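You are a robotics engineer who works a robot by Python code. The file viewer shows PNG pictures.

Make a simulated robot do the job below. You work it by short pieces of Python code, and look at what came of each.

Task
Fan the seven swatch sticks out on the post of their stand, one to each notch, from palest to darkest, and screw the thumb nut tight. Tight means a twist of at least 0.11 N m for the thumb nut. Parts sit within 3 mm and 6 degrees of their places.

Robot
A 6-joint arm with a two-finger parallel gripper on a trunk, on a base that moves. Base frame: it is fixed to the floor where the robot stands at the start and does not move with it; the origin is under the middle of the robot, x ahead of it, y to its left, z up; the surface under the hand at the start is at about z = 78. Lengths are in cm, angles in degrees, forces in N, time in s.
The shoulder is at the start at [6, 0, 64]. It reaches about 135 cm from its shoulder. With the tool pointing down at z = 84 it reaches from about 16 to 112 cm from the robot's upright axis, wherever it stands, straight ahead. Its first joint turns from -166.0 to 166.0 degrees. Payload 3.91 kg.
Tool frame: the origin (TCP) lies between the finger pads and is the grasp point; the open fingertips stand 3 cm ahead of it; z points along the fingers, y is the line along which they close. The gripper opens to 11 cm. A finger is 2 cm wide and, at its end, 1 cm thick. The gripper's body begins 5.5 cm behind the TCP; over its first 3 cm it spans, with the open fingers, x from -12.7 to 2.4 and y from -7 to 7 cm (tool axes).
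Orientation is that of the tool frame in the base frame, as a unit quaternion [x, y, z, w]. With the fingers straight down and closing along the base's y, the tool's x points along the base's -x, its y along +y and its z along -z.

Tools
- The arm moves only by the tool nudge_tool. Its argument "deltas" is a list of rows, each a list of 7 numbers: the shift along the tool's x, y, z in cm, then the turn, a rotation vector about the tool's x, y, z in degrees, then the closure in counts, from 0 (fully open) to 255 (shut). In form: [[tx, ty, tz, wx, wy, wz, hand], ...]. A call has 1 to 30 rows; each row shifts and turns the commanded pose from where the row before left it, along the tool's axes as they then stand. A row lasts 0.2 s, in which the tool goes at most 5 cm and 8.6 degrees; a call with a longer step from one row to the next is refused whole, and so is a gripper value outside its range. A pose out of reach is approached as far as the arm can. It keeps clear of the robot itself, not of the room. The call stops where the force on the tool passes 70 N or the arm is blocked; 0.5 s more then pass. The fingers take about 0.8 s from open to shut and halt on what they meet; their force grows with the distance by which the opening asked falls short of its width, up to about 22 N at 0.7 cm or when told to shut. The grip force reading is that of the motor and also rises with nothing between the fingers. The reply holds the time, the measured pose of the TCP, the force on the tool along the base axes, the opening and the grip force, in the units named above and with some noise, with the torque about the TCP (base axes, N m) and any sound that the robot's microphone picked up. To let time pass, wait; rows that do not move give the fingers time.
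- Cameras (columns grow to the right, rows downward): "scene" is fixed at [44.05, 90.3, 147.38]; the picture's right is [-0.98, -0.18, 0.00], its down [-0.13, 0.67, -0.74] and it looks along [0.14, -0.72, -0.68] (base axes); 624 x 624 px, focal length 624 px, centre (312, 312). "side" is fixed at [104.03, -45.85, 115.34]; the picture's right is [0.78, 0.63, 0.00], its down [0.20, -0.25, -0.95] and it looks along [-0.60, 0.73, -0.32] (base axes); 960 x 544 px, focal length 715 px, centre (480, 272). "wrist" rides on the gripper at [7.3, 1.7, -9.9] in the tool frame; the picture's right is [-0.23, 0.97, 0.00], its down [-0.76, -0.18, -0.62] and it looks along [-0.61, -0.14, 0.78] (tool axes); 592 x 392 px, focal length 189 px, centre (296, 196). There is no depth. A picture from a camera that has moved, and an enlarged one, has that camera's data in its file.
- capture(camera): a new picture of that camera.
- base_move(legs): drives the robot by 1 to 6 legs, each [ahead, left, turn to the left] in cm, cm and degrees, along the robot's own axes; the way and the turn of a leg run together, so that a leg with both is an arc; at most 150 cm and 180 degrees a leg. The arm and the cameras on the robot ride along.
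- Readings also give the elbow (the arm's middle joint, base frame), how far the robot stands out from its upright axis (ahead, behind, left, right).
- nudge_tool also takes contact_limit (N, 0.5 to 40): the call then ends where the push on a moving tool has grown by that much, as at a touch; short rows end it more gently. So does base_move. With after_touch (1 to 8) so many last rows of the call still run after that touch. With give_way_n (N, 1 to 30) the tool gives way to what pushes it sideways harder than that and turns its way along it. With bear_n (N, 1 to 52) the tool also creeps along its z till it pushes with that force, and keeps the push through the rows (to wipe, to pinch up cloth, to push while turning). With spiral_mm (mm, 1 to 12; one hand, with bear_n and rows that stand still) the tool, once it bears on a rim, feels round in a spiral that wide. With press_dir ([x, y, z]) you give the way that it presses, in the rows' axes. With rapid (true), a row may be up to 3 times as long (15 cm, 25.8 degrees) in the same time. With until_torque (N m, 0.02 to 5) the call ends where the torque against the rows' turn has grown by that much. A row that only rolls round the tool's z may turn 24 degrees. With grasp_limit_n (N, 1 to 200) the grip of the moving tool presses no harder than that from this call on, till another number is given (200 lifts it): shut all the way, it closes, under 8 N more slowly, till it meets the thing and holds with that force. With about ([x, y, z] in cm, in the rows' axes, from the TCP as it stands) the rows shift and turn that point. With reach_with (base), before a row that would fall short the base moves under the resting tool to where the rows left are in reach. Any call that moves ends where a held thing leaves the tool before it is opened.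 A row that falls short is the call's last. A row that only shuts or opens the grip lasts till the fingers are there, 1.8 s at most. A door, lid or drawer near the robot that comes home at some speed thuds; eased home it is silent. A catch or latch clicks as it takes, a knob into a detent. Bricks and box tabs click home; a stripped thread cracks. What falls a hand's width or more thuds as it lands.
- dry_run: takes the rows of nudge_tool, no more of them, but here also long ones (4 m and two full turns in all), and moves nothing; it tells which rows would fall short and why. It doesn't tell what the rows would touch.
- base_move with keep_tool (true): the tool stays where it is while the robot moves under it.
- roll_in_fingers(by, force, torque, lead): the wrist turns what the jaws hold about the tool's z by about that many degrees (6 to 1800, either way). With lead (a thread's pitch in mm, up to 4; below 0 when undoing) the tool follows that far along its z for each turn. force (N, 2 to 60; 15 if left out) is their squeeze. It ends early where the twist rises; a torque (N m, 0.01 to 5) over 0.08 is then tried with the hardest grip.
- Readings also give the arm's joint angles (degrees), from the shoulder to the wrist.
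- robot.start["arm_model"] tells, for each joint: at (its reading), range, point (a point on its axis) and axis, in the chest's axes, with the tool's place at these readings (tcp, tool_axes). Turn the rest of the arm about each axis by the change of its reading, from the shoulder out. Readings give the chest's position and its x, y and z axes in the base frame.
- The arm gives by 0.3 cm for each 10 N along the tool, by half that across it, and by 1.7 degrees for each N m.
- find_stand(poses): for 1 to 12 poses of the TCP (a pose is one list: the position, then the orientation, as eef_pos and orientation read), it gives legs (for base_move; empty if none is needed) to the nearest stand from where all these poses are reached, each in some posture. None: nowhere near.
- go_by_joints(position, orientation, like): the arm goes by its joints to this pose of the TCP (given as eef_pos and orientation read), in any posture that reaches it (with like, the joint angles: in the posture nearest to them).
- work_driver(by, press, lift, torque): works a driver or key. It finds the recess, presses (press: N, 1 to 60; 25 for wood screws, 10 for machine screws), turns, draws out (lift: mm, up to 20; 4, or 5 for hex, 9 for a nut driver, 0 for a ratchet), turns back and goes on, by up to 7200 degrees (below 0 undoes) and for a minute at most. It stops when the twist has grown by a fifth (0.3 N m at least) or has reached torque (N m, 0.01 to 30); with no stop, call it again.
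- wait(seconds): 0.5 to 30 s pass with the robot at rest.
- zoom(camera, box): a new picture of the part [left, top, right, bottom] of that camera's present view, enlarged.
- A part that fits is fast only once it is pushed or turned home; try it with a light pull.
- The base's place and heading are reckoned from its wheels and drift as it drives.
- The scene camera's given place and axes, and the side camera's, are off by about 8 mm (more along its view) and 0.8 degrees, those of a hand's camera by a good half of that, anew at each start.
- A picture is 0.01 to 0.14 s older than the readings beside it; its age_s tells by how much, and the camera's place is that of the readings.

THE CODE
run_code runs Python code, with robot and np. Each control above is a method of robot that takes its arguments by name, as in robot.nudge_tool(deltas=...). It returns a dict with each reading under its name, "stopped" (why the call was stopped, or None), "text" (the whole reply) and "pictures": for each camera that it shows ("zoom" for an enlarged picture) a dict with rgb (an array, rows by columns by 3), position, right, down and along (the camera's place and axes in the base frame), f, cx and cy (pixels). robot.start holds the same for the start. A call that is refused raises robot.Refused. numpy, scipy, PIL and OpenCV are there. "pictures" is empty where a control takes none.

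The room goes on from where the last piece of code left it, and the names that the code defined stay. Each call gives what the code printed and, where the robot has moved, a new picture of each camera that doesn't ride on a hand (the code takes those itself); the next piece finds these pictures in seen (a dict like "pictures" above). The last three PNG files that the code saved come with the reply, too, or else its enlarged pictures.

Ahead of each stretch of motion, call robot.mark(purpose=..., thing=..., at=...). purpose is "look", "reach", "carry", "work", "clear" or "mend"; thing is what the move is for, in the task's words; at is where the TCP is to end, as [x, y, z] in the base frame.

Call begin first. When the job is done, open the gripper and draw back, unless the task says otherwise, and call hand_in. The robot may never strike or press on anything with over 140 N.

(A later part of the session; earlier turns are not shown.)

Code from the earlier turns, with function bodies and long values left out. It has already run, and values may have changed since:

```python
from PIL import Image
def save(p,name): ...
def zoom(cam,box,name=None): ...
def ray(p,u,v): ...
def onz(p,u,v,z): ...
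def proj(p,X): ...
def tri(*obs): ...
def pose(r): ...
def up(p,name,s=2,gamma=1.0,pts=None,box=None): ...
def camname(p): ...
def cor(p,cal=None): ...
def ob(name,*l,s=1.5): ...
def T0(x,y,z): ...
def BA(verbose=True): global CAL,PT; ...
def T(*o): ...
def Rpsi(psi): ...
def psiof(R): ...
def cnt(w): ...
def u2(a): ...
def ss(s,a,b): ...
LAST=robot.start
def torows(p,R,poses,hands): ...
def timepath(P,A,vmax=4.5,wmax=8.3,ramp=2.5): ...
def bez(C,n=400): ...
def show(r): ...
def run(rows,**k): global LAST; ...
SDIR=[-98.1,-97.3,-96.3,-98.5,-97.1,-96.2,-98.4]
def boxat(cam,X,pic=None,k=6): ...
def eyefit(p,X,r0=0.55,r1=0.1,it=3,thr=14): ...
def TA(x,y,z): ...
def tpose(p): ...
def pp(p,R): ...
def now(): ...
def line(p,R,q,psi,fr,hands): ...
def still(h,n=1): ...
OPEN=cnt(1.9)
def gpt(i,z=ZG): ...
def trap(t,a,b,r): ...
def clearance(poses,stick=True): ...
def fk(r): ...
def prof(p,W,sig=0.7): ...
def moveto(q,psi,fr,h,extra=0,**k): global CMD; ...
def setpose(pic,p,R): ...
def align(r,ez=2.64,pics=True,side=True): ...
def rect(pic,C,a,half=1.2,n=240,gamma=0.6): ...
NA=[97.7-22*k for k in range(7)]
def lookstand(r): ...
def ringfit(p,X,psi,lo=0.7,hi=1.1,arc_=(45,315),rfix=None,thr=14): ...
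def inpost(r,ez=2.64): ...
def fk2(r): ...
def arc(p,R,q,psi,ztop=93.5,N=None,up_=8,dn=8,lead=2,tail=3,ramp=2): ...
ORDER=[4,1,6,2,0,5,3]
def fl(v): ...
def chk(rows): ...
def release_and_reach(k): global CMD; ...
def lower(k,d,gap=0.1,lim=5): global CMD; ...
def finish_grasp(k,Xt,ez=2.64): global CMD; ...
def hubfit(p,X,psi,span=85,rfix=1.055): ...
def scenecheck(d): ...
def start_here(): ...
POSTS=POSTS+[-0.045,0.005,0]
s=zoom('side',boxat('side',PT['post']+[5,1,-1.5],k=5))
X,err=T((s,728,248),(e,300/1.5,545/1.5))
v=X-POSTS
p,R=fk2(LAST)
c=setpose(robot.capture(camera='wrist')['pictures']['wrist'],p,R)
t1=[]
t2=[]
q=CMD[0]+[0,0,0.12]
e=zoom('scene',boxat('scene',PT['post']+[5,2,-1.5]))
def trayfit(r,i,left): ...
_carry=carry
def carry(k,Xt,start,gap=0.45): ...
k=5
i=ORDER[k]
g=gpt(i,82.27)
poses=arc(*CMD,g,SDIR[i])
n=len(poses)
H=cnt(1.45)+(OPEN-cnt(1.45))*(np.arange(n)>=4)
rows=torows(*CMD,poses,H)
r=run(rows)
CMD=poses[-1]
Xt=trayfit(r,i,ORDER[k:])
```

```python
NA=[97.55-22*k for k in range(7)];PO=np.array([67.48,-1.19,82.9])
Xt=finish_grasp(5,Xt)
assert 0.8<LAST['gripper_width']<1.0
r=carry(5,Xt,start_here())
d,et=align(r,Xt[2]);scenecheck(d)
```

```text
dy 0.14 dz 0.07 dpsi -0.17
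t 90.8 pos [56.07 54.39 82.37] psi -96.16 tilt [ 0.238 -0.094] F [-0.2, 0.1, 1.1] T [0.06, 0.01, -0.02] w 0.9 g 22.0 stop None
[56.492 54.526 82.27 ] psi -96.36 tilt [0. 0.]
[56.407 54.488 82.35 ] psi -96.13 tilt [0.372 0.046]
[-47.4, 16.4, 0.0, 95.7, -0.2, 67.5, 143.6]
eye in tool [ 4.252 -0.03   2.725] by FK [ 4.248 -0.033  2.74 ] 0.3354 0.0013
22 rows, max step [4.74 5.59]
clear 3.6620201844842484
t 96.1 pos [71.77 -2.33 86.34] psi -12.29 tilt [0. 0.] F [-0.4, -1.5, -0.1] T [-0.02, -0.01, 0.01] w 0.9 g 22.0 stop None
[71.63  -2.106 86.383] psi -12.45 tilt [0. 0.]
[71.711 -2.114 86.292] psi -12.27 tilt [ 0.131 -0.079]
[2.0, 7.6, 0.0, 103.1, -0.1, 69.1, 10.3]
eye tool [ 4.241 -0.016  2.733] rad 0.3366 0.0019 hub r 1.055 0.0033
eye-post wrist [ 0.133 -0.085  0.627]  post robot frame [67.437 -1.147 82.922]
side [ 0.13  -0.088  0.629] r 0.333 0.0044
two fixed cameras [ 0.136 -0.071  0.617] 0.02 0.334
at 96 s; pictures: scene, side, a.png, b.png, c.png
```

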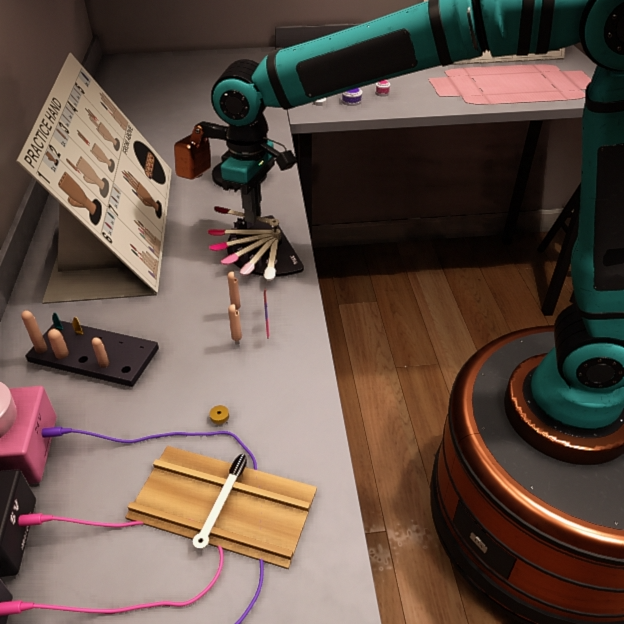

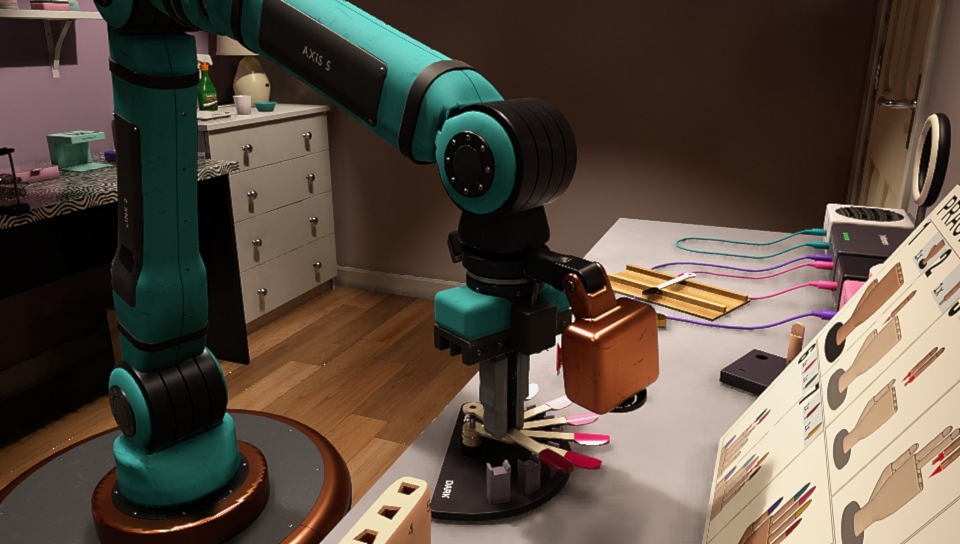

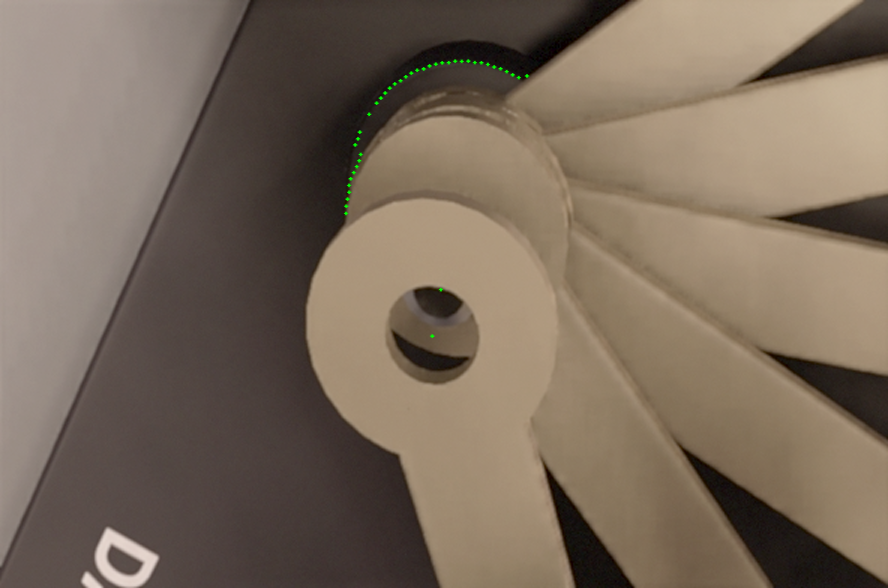

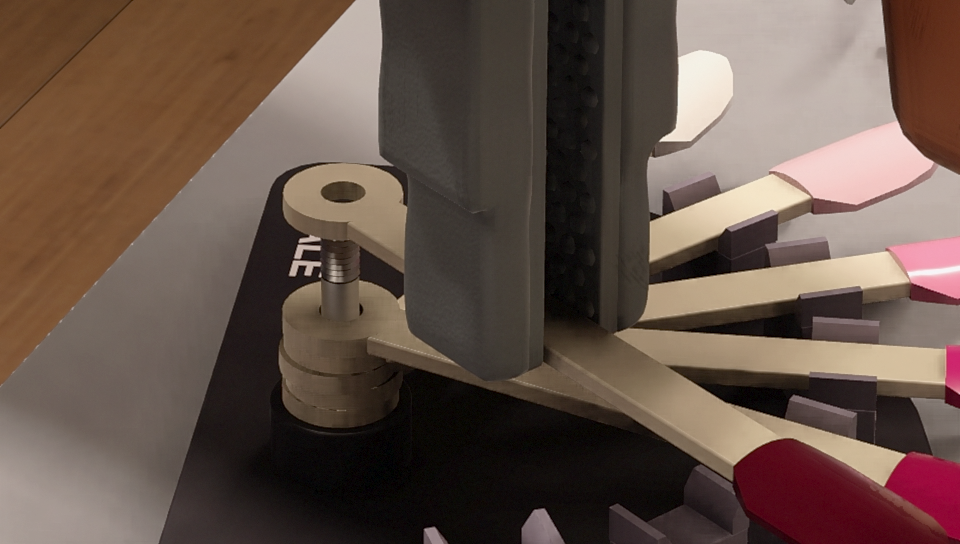

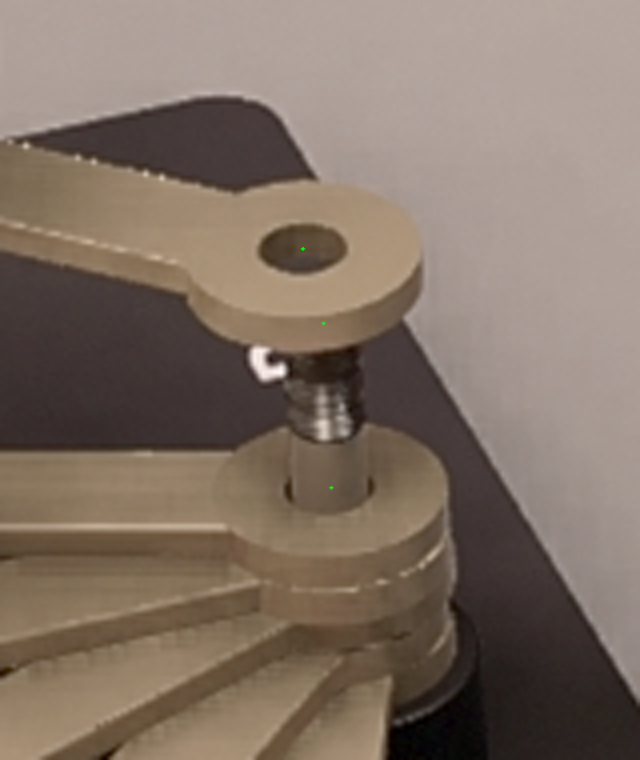

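```python
assert np.abs(d[:2]).max()<0.3 and 0.4<d[2]<1.2
r=lower(5,d+[0.015,0.035,0],gap=0.1)
try: inpost(r,Xt[2])
except Exception as ex: print(ex)
up(zoom('side',boxat('side',PT['post']+[5,0,-1.5],k=5)),'b.png',1,0.7)
up(zoom('scene',boxat('scene',PT['post']+[5,1,-1.5])),'c.png',1,0.7)
```

```text
t 98.1 pos [71.44 -2.19 84.87] psi -12.29 tilt [0. 0.] F [0.3, 0.0, -0.3] T [-0.03, 0.01, 0.0] w 0.9 g 22.1 stop stopped in row 6: the force on the tool changed by as much as was asked; the commanded pose now lies on the row's line, as far along as the tool got
[71.483 -2.054 84.939] psi -12.45 tilt [0. 0.]
[71.571 -1.988 84.849] psi -12.26 tilt [ 0.031 -0.074]
[1.9, 7.9, 0.0, 104.3, -0.1, 67.7, 10.4] went [-0.14   0.126 -1.443] of 1.7280138970335543
ring tool [ 4.192 -0.036  2.733] r 0.9087 0.0031
ring-hub [0.066 0.014 2.213] 1.055 side [ 0.117  0.056 -0.858]
at 98 s; pictures: scene, side, a.png, b.png, c.png
```

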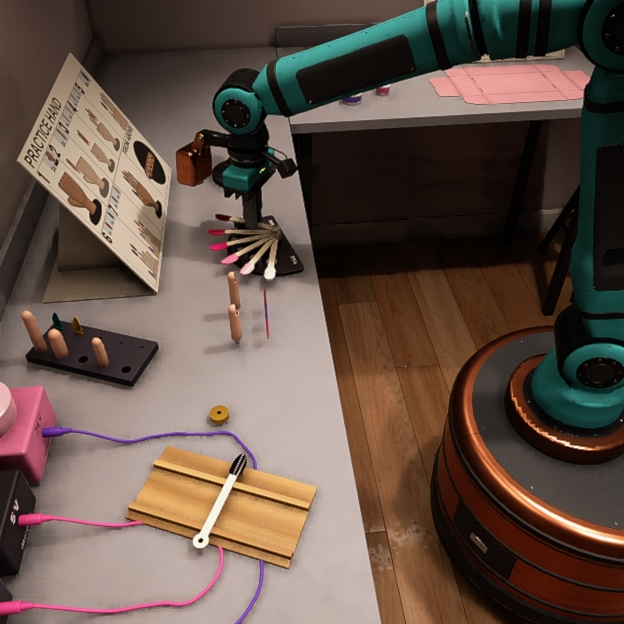

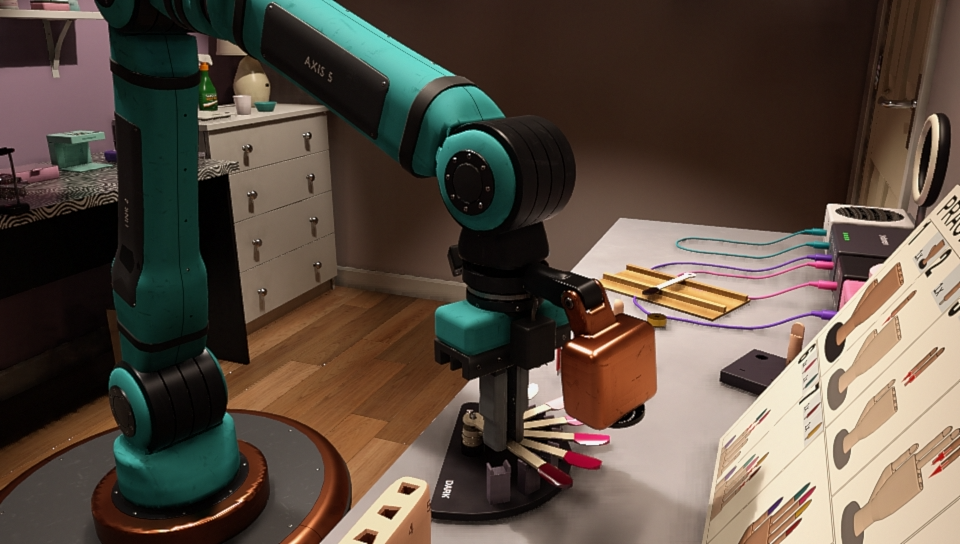

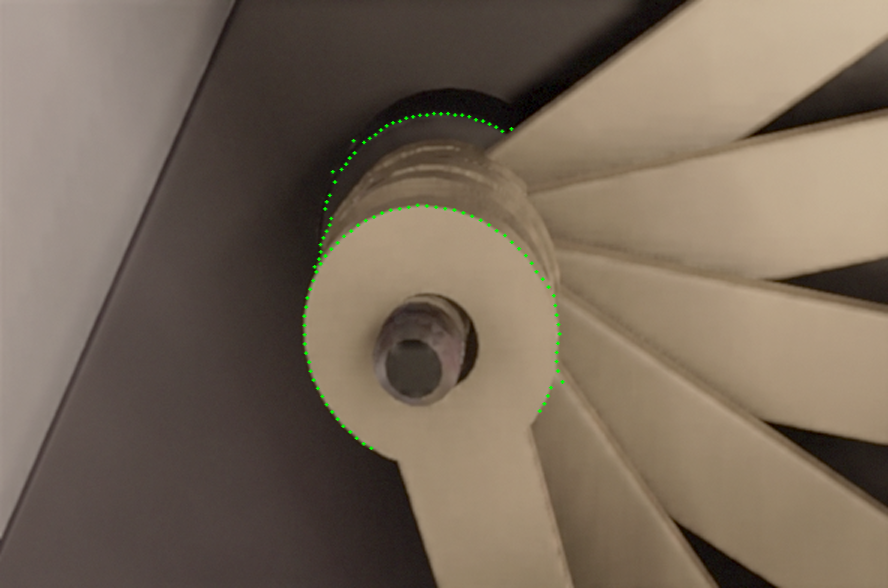

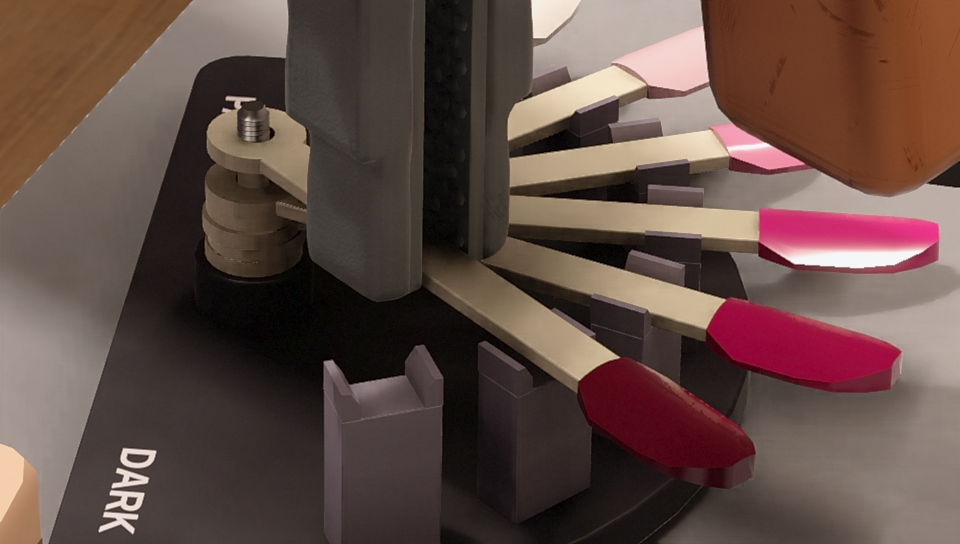

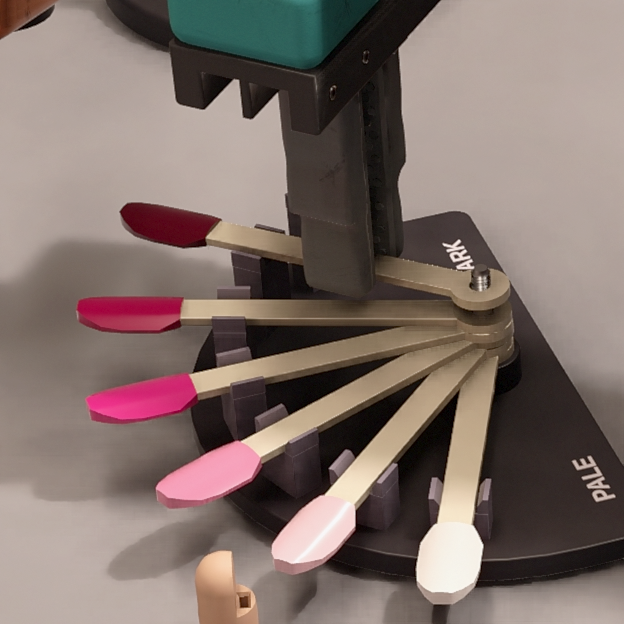

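```python
p,R=CMD;q=p+[-0.04,-0.05,0]
poses=[(q,R),(q-[0,0,0.1],R),(q-[0,0,0.27],R)]
r=run(torows(p,R,poses,[255]*3),contact_limit=5);CMD=poses[-1];pp(*CMD);pp(*fk2(r))
try: inpost(r,2.58)
except Exception as ex: print(ex)
up(zoom('side',boxat('side',PT['post']+[5,0,-1.5],k=5)),'b.png',1,0.7)
up(zoom('scene',boxat('scene',PT['post']+[5,1,-1.5])),'c.png',1,0.7)
```

```text
t 99.1 pos [71.44 -2.2  84.72] psi -12.29 tilt [0. 0.] F [-0.6, -0.8, 0.0] T [0.03, -0.04, -0.01] w 0.9 g 22.2 stop None
[71.443 -2.104 84.669] psi -12.45 tilt [0. 0.]
[71.58  -1.995 84.751] psi -12.26 tilt [ 0.125 -0.077]
ring tool [ 4.228 -0.008  2.58 ] r 0.8998 0.0058
ring-hub [0.013 0.028 2.261] 1.055 side [ 0.001  0.018 -0.766]
at 99 s; pictures: scene, side, a.png, b.png, c.png
```

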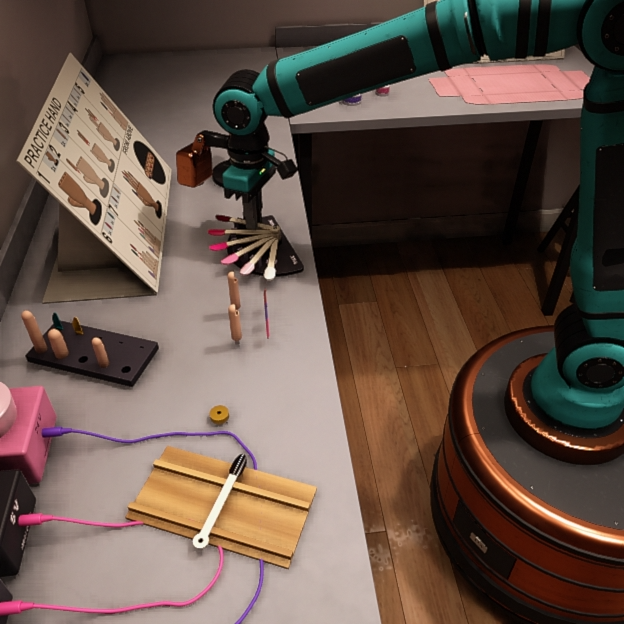

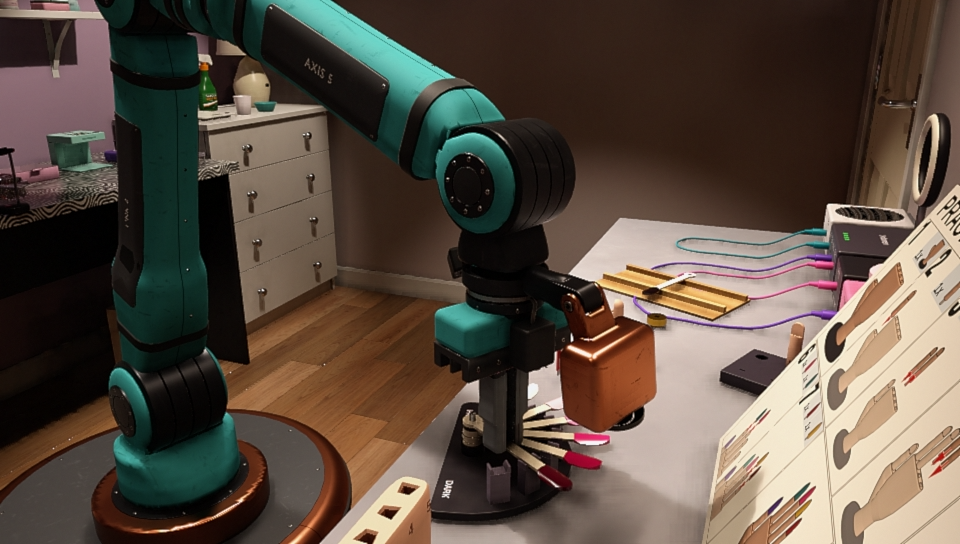

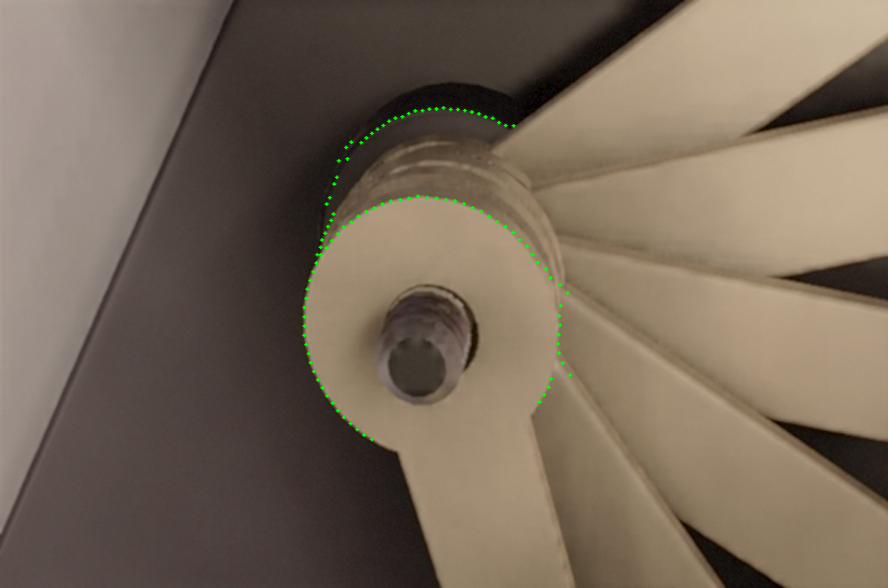

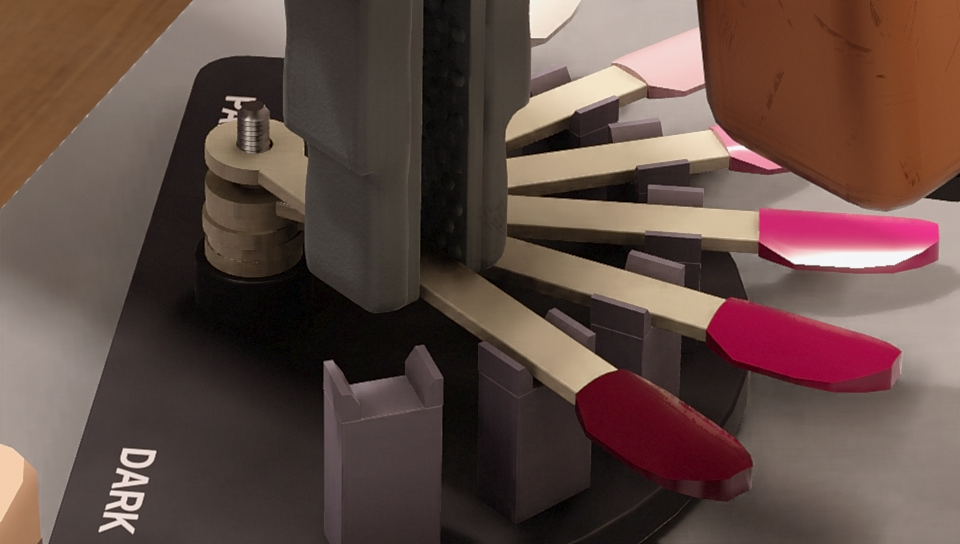

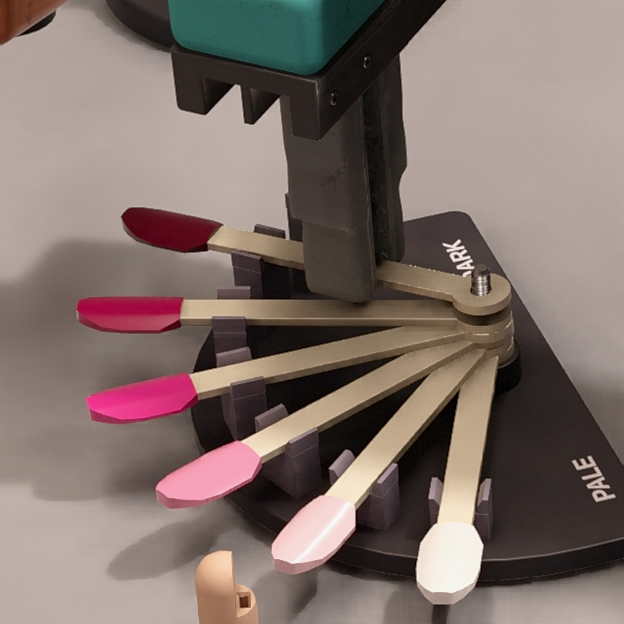

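```python
CMD=((CMD[0]+fk2(LAST)[0])/2,CMD[1]);ZG=82.25
Xt=release_and_reach(6)
```

```text
22 rows, max step [4.55 5.74]
clear 3.6620201844842484
t 99.6 pos [71.41 -2.28 84.68] psi -12.17 tilt [0.354 0.078] F [0.5, 0.0, 0.6] T [0.01, 0.02, 0.0] w 1.89 g 0.1 stop None
t 104.9 pos [61.87 53.72 82.4 ] psi -98.44 tilt [0.012 0.162] F [0.5, -0.7, -0.4] T [-0.01, 0.01, -0.02] w 1.89 g 0.0 stop None
[62.058 53.814 82.25 ] psi -98.53 tilt [0. 0.]
[62.127 53.686 82.24 ] psi -98.44 tilt [0.16  0.215]
eye in tool [ 4.293 -0.015  2.693] by FK [ 4.307 -0.006  2.635] 0.3335 0.0012
at 105 s; pictures: scene, side, a.png, b.png, c.png
```

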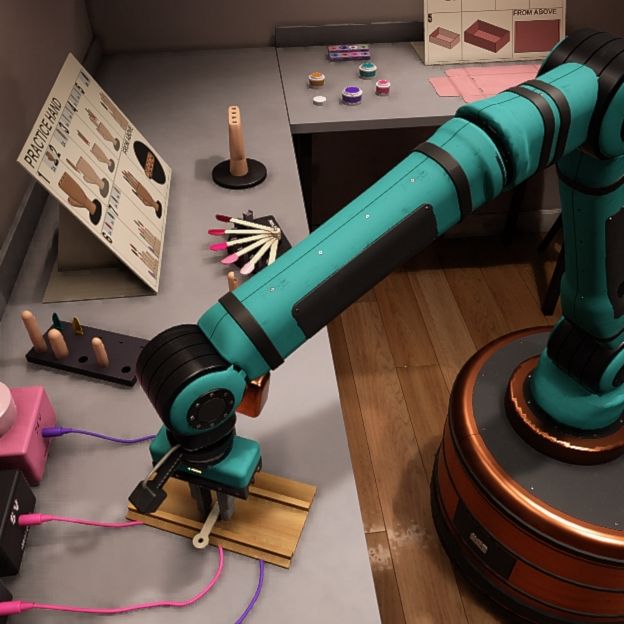

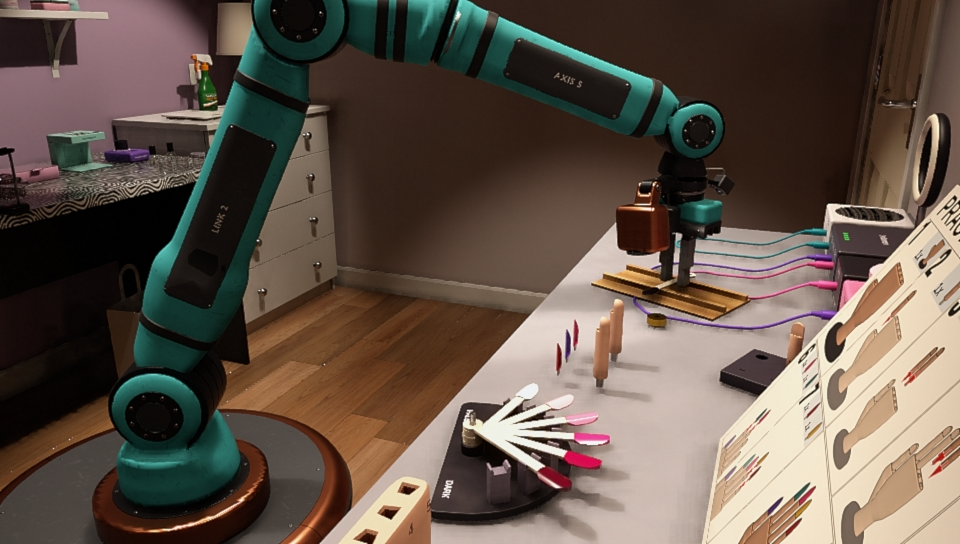

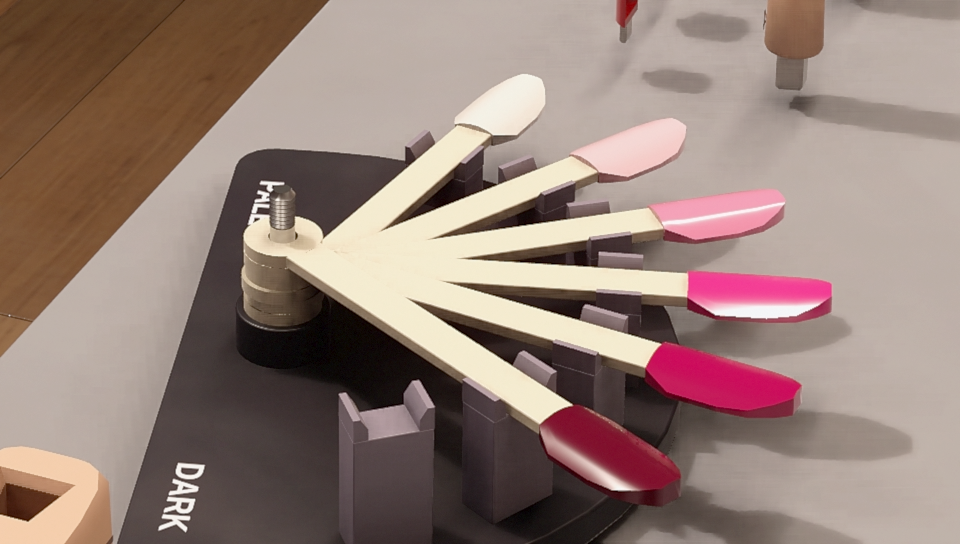

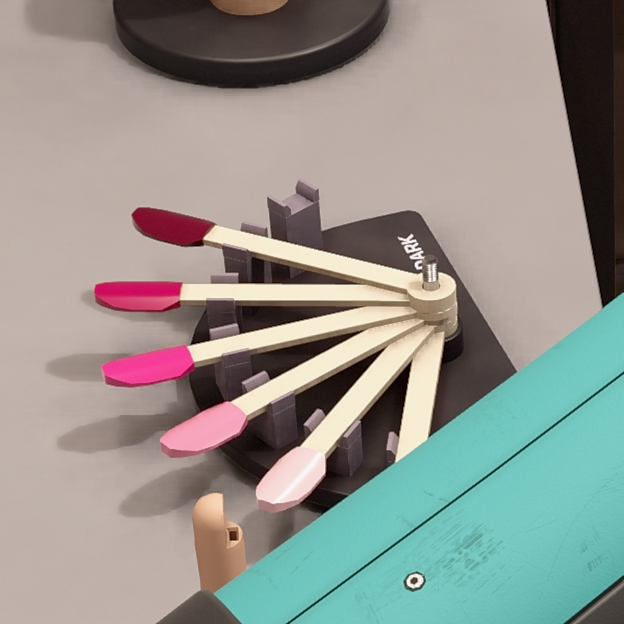

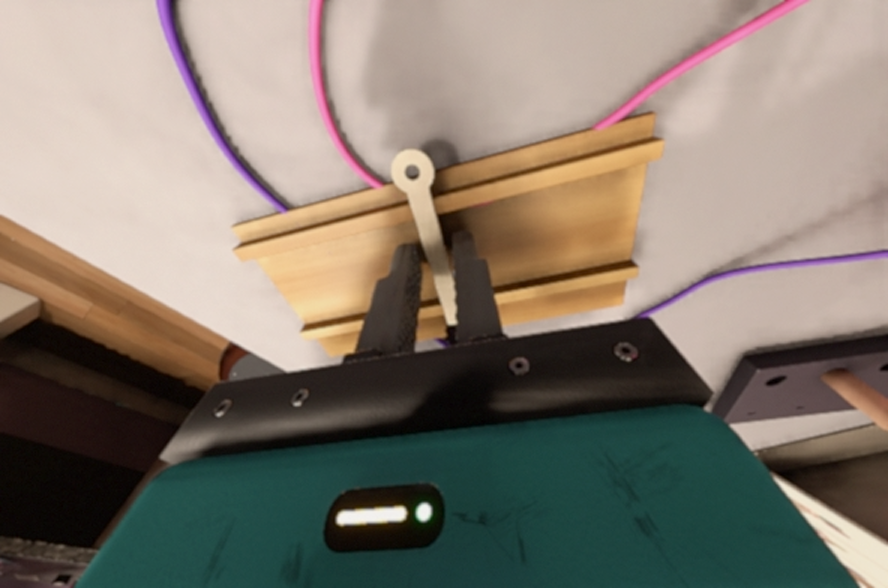

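```python
Xt=finish_grasp(6,Xt)
assert 0.8<LAST['gripper_width']<1.0
r=carry(6,Xt,start_here())
d,et=align(r,Xt[2],side=False)
up(zoom('side',boxat('side',PT['post']+[1.5,1.5,-1])),'b.png',1,0.7)
e=zoom('scene',boxat('scene',PT['post']+[2,2,-1.5]));a=eyefit(e,POSTS+d);o,dr=ray(cor(e),*a[3]);tt=((POSTS+d-o)[:2]@dr[:2])/(dr[:2]@dr[:2]);print('scene',o+tt*dr-POSTS,a[1],a[2])
u,v=proj(cor(e),POSTS).astype(int);up(e,'c.png',4,0.7,pts=[a[3],proj(cor(e),POSTS),proj(cor(e),POSTS-[0,0,1.])],box=(u-80,v-80,u+80,v+110))
```

```text
dy -0.02 dz 0.02 dpsi -0.09
t 105.5 pos [61.96 53.55 82.32] psi -98.44 tilt [0.012 0.162] F [0.5, 0.2, -0.4] T [-0.04, 0.0, -0.01] w 0.94 g 22.2 stop None
[62.058 53.814 82.25 ] psi -98.53 tilt [0. 0.]
[62.122 53.682 82.467] psi -98.44 tilt [0.232 0.285]
[-43.8, 19.5, 0.0, 91.1, 0.1, 68.9, 142.2]
eye in tool [ 4.332 -0.019  2.761] by FK [ 4.307 -0.037  2.868] 0.3378 0.0005
22 rows, max step [4.7  4.27]
clear 3.245463353891431
t 111.0 pos [70.88 -3.72 86.27] psi -34.30 tilt [0.034 0.109] F [0.1, 0.4, -0.9] T [-0.02, -0.01, -0.02] w 0.94 g 22.1 stop None
[71.042 -3.633 86.464] psi -34.45 tilt [0. 0.]
[70.997 -3.49  86.143] psi -34.34 tilt [0.239 0.097]
[3.3, 7.0, 0.0, 104.0, 0.1, 68.7, 31.0]
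eye tool [ 4.313 -0.018  2.814] rad 0.3380 0.0004 hub r 1.055 0.0029
eye-post wrist [0.017 0.067 0.418]  post robot frame [67.419 -1.134 82.9  ]
scene [0.045 0.074 0.437] 0.3340917455666253 0.009175016164250621
at 111 s; pictures: scene, side, a.png, b.png, c.png
```

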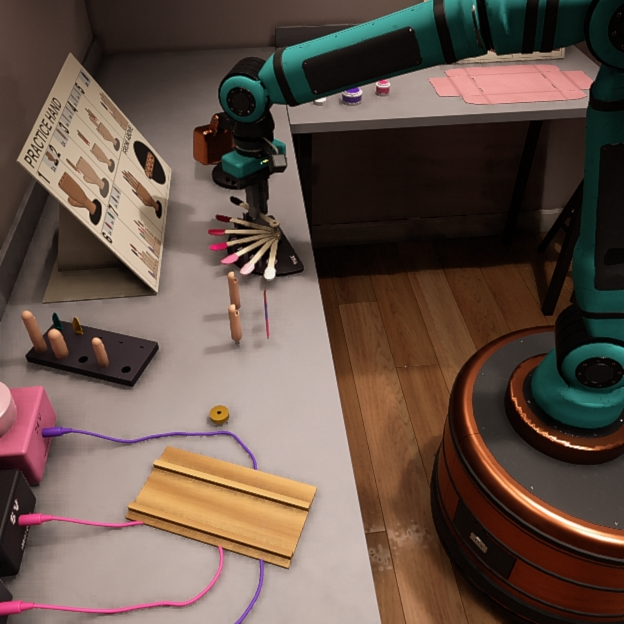

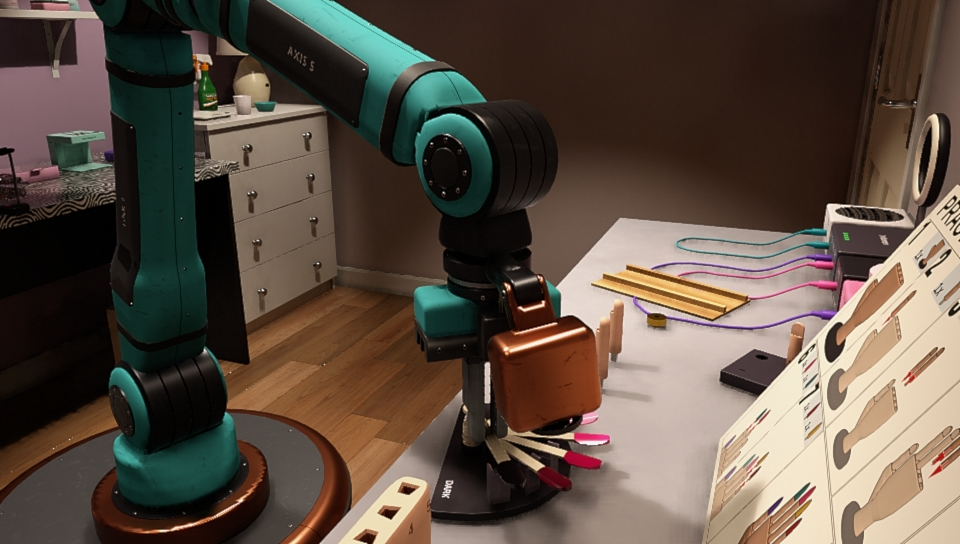

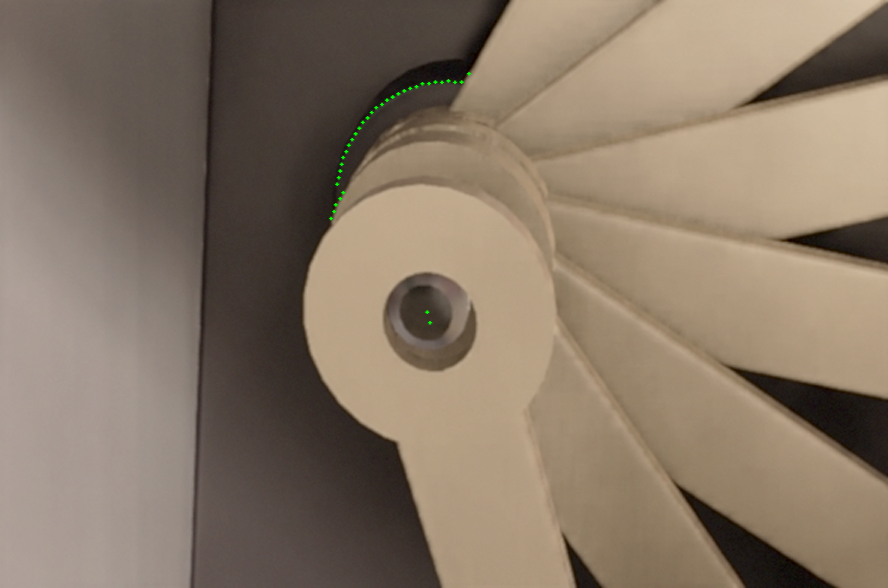

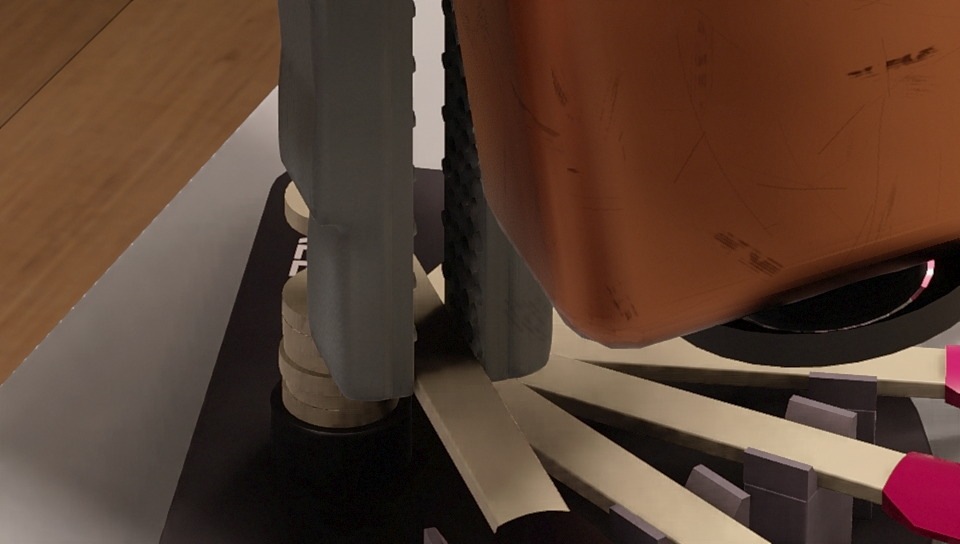

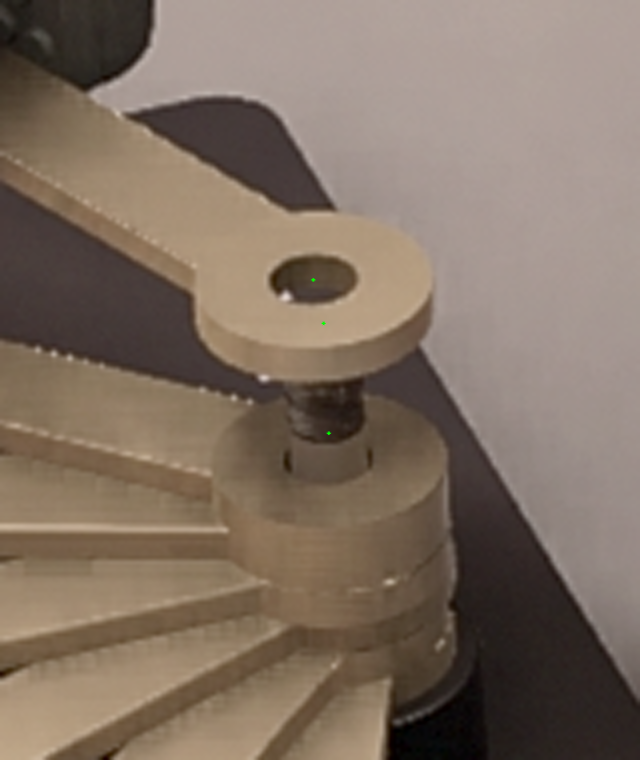

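```python
r=lower(6,np.array([0.045,0.12,0.44]),gap=0.06)
try: inpost(r,2.75)
except Exception as ex: print(ex)
up(zoom('side',boxat('side',PT['post']+[5,-1,-1.5],k=5)),'b.png',1,0.7)
up(zoom('scene',boxat('scene',PT['post']+[5,0,-1.5])),'c.png',1.5,0.7)
```

```text
t 112.3 pos [70.87 -3.97 85.11] psi -34.30 tilt [0.034 0.109] F [0.9, -0.4, 2.1] T [0.04, 0.05, 0.02] w 0.94 g 21.8 stop None
[70.997 -3.753 85.184] psi -34.45 tilt [0. 0.]
[70.926 -3.601 84.979] psi -34.34 tilt [0.139 0.108]
[3.4, 7.3, 0.0, 104.9, 0.1, 67.6, 30.9] went [-0.07  -0.111 -1.164] of 1.2799999999999998
ring tool [ 4.321 -0.008  2.75 ] r 0.8970 0.0031
ring-hub [-0.067 -0.043  2.325] 1.055 side [ 0.065  0.065 -0.565]
at 112 s; pictures: scene, side, a.png, b.png, c.png
```

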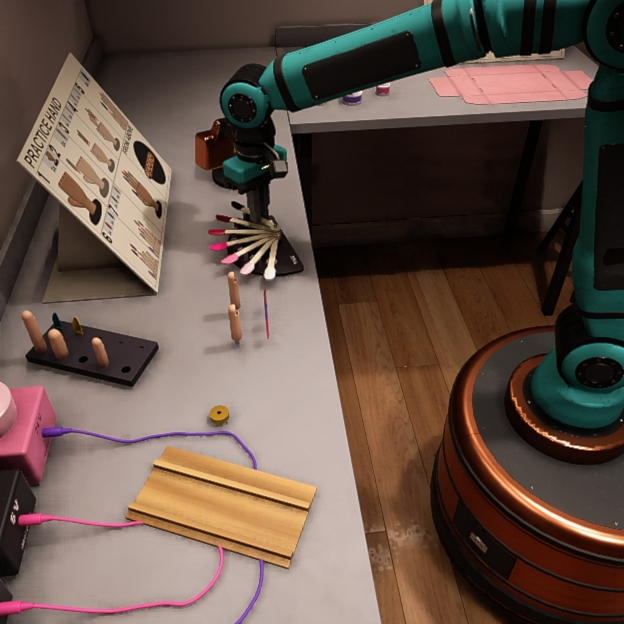

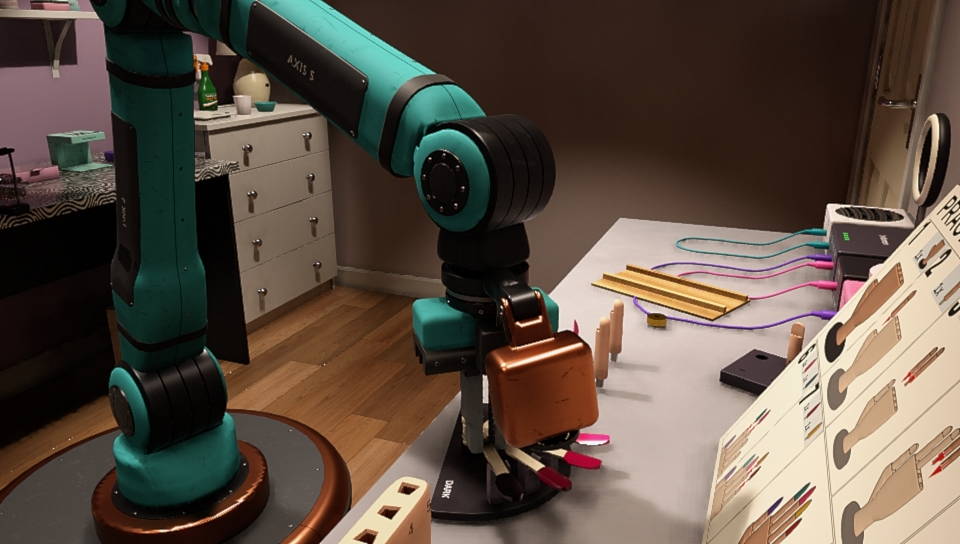

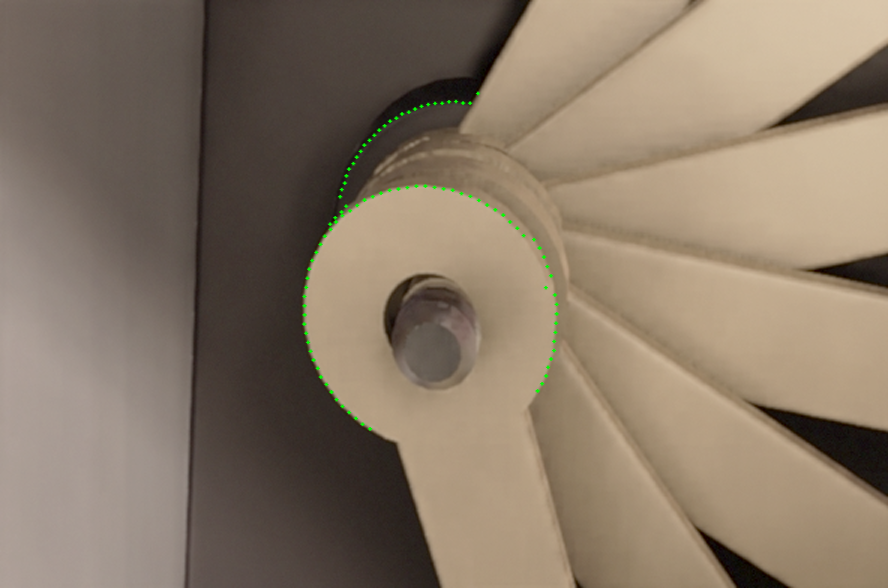

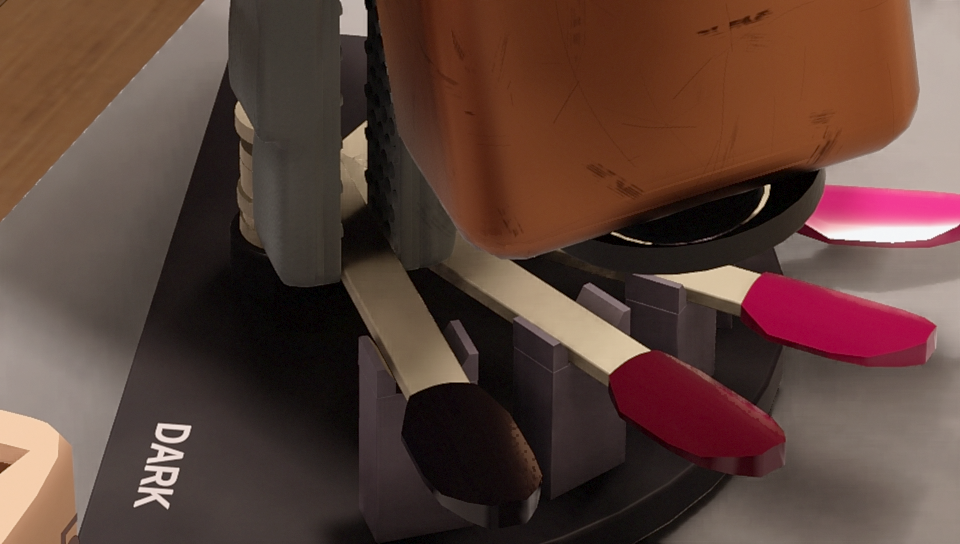

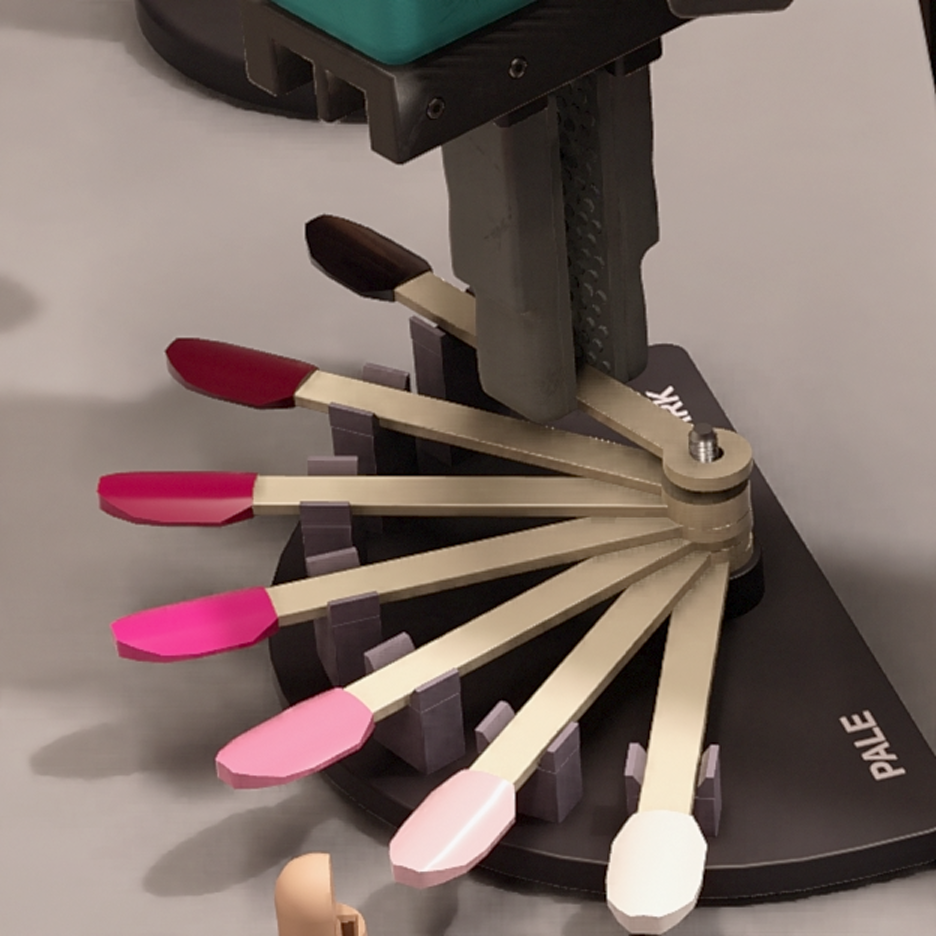

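```python
r=moveto(CMD[0]+[0.065,0.05,-0.03],psiof(CMD[1]),[1],255,extra=1)
try: inpost(r,2.75)
except Exception as ex: print(ex)
if r['force'][2]<1.5:
    robot.mark(purpose='clear',thing='black swatch stick',at=fl(CMD[0]))
    run(still(OPEN))
up(zoom('scene',boxat('scene',PT['post']+[5,0,-1.5])),'c.png',1.5,0.7)
zn=zoom('side',boxat('side',PT['nut']));up(zn,'b.png',4,0.7,box=(380,210,580,370))
zm=zoom('scene',boxat('scene',PT['nut']));up(zm,'a.png',2.5,0.7,box=(162,200,462,500))
```

```text
t 113.0 pos [70.87 -3.76 85.01] psi -34.30 tilt [0.034 0.109] F [0.2, 0.4, -0.5] T [0.03, 0.03, 0.04] w 0.94 g 21.9 stop None
[71.062 -3.703 85.154] psi -34.45 tilt [0. 0.]
[71.035 -3.601 84.866] psi -34.44 tilt [0.239 0.102]
ring tool [ 4.321 -0.007  2.75 ] r 0.8978 0.0040
ring-hub [ 0.003 -0.041  2.206] 1.055 side [ 0.133  0.066 -0.695]
t 113.6 pos [70.92 -3.69 84.92] psi -34.30 tilt [0.034 0.109] F [0.2, -0.6, -0.4] T [0.0, -0.01, -0.04] w 1.9 g 0.0 stop None
at 114 s; pictures: scene, side, c.png, b.png, a.png
```

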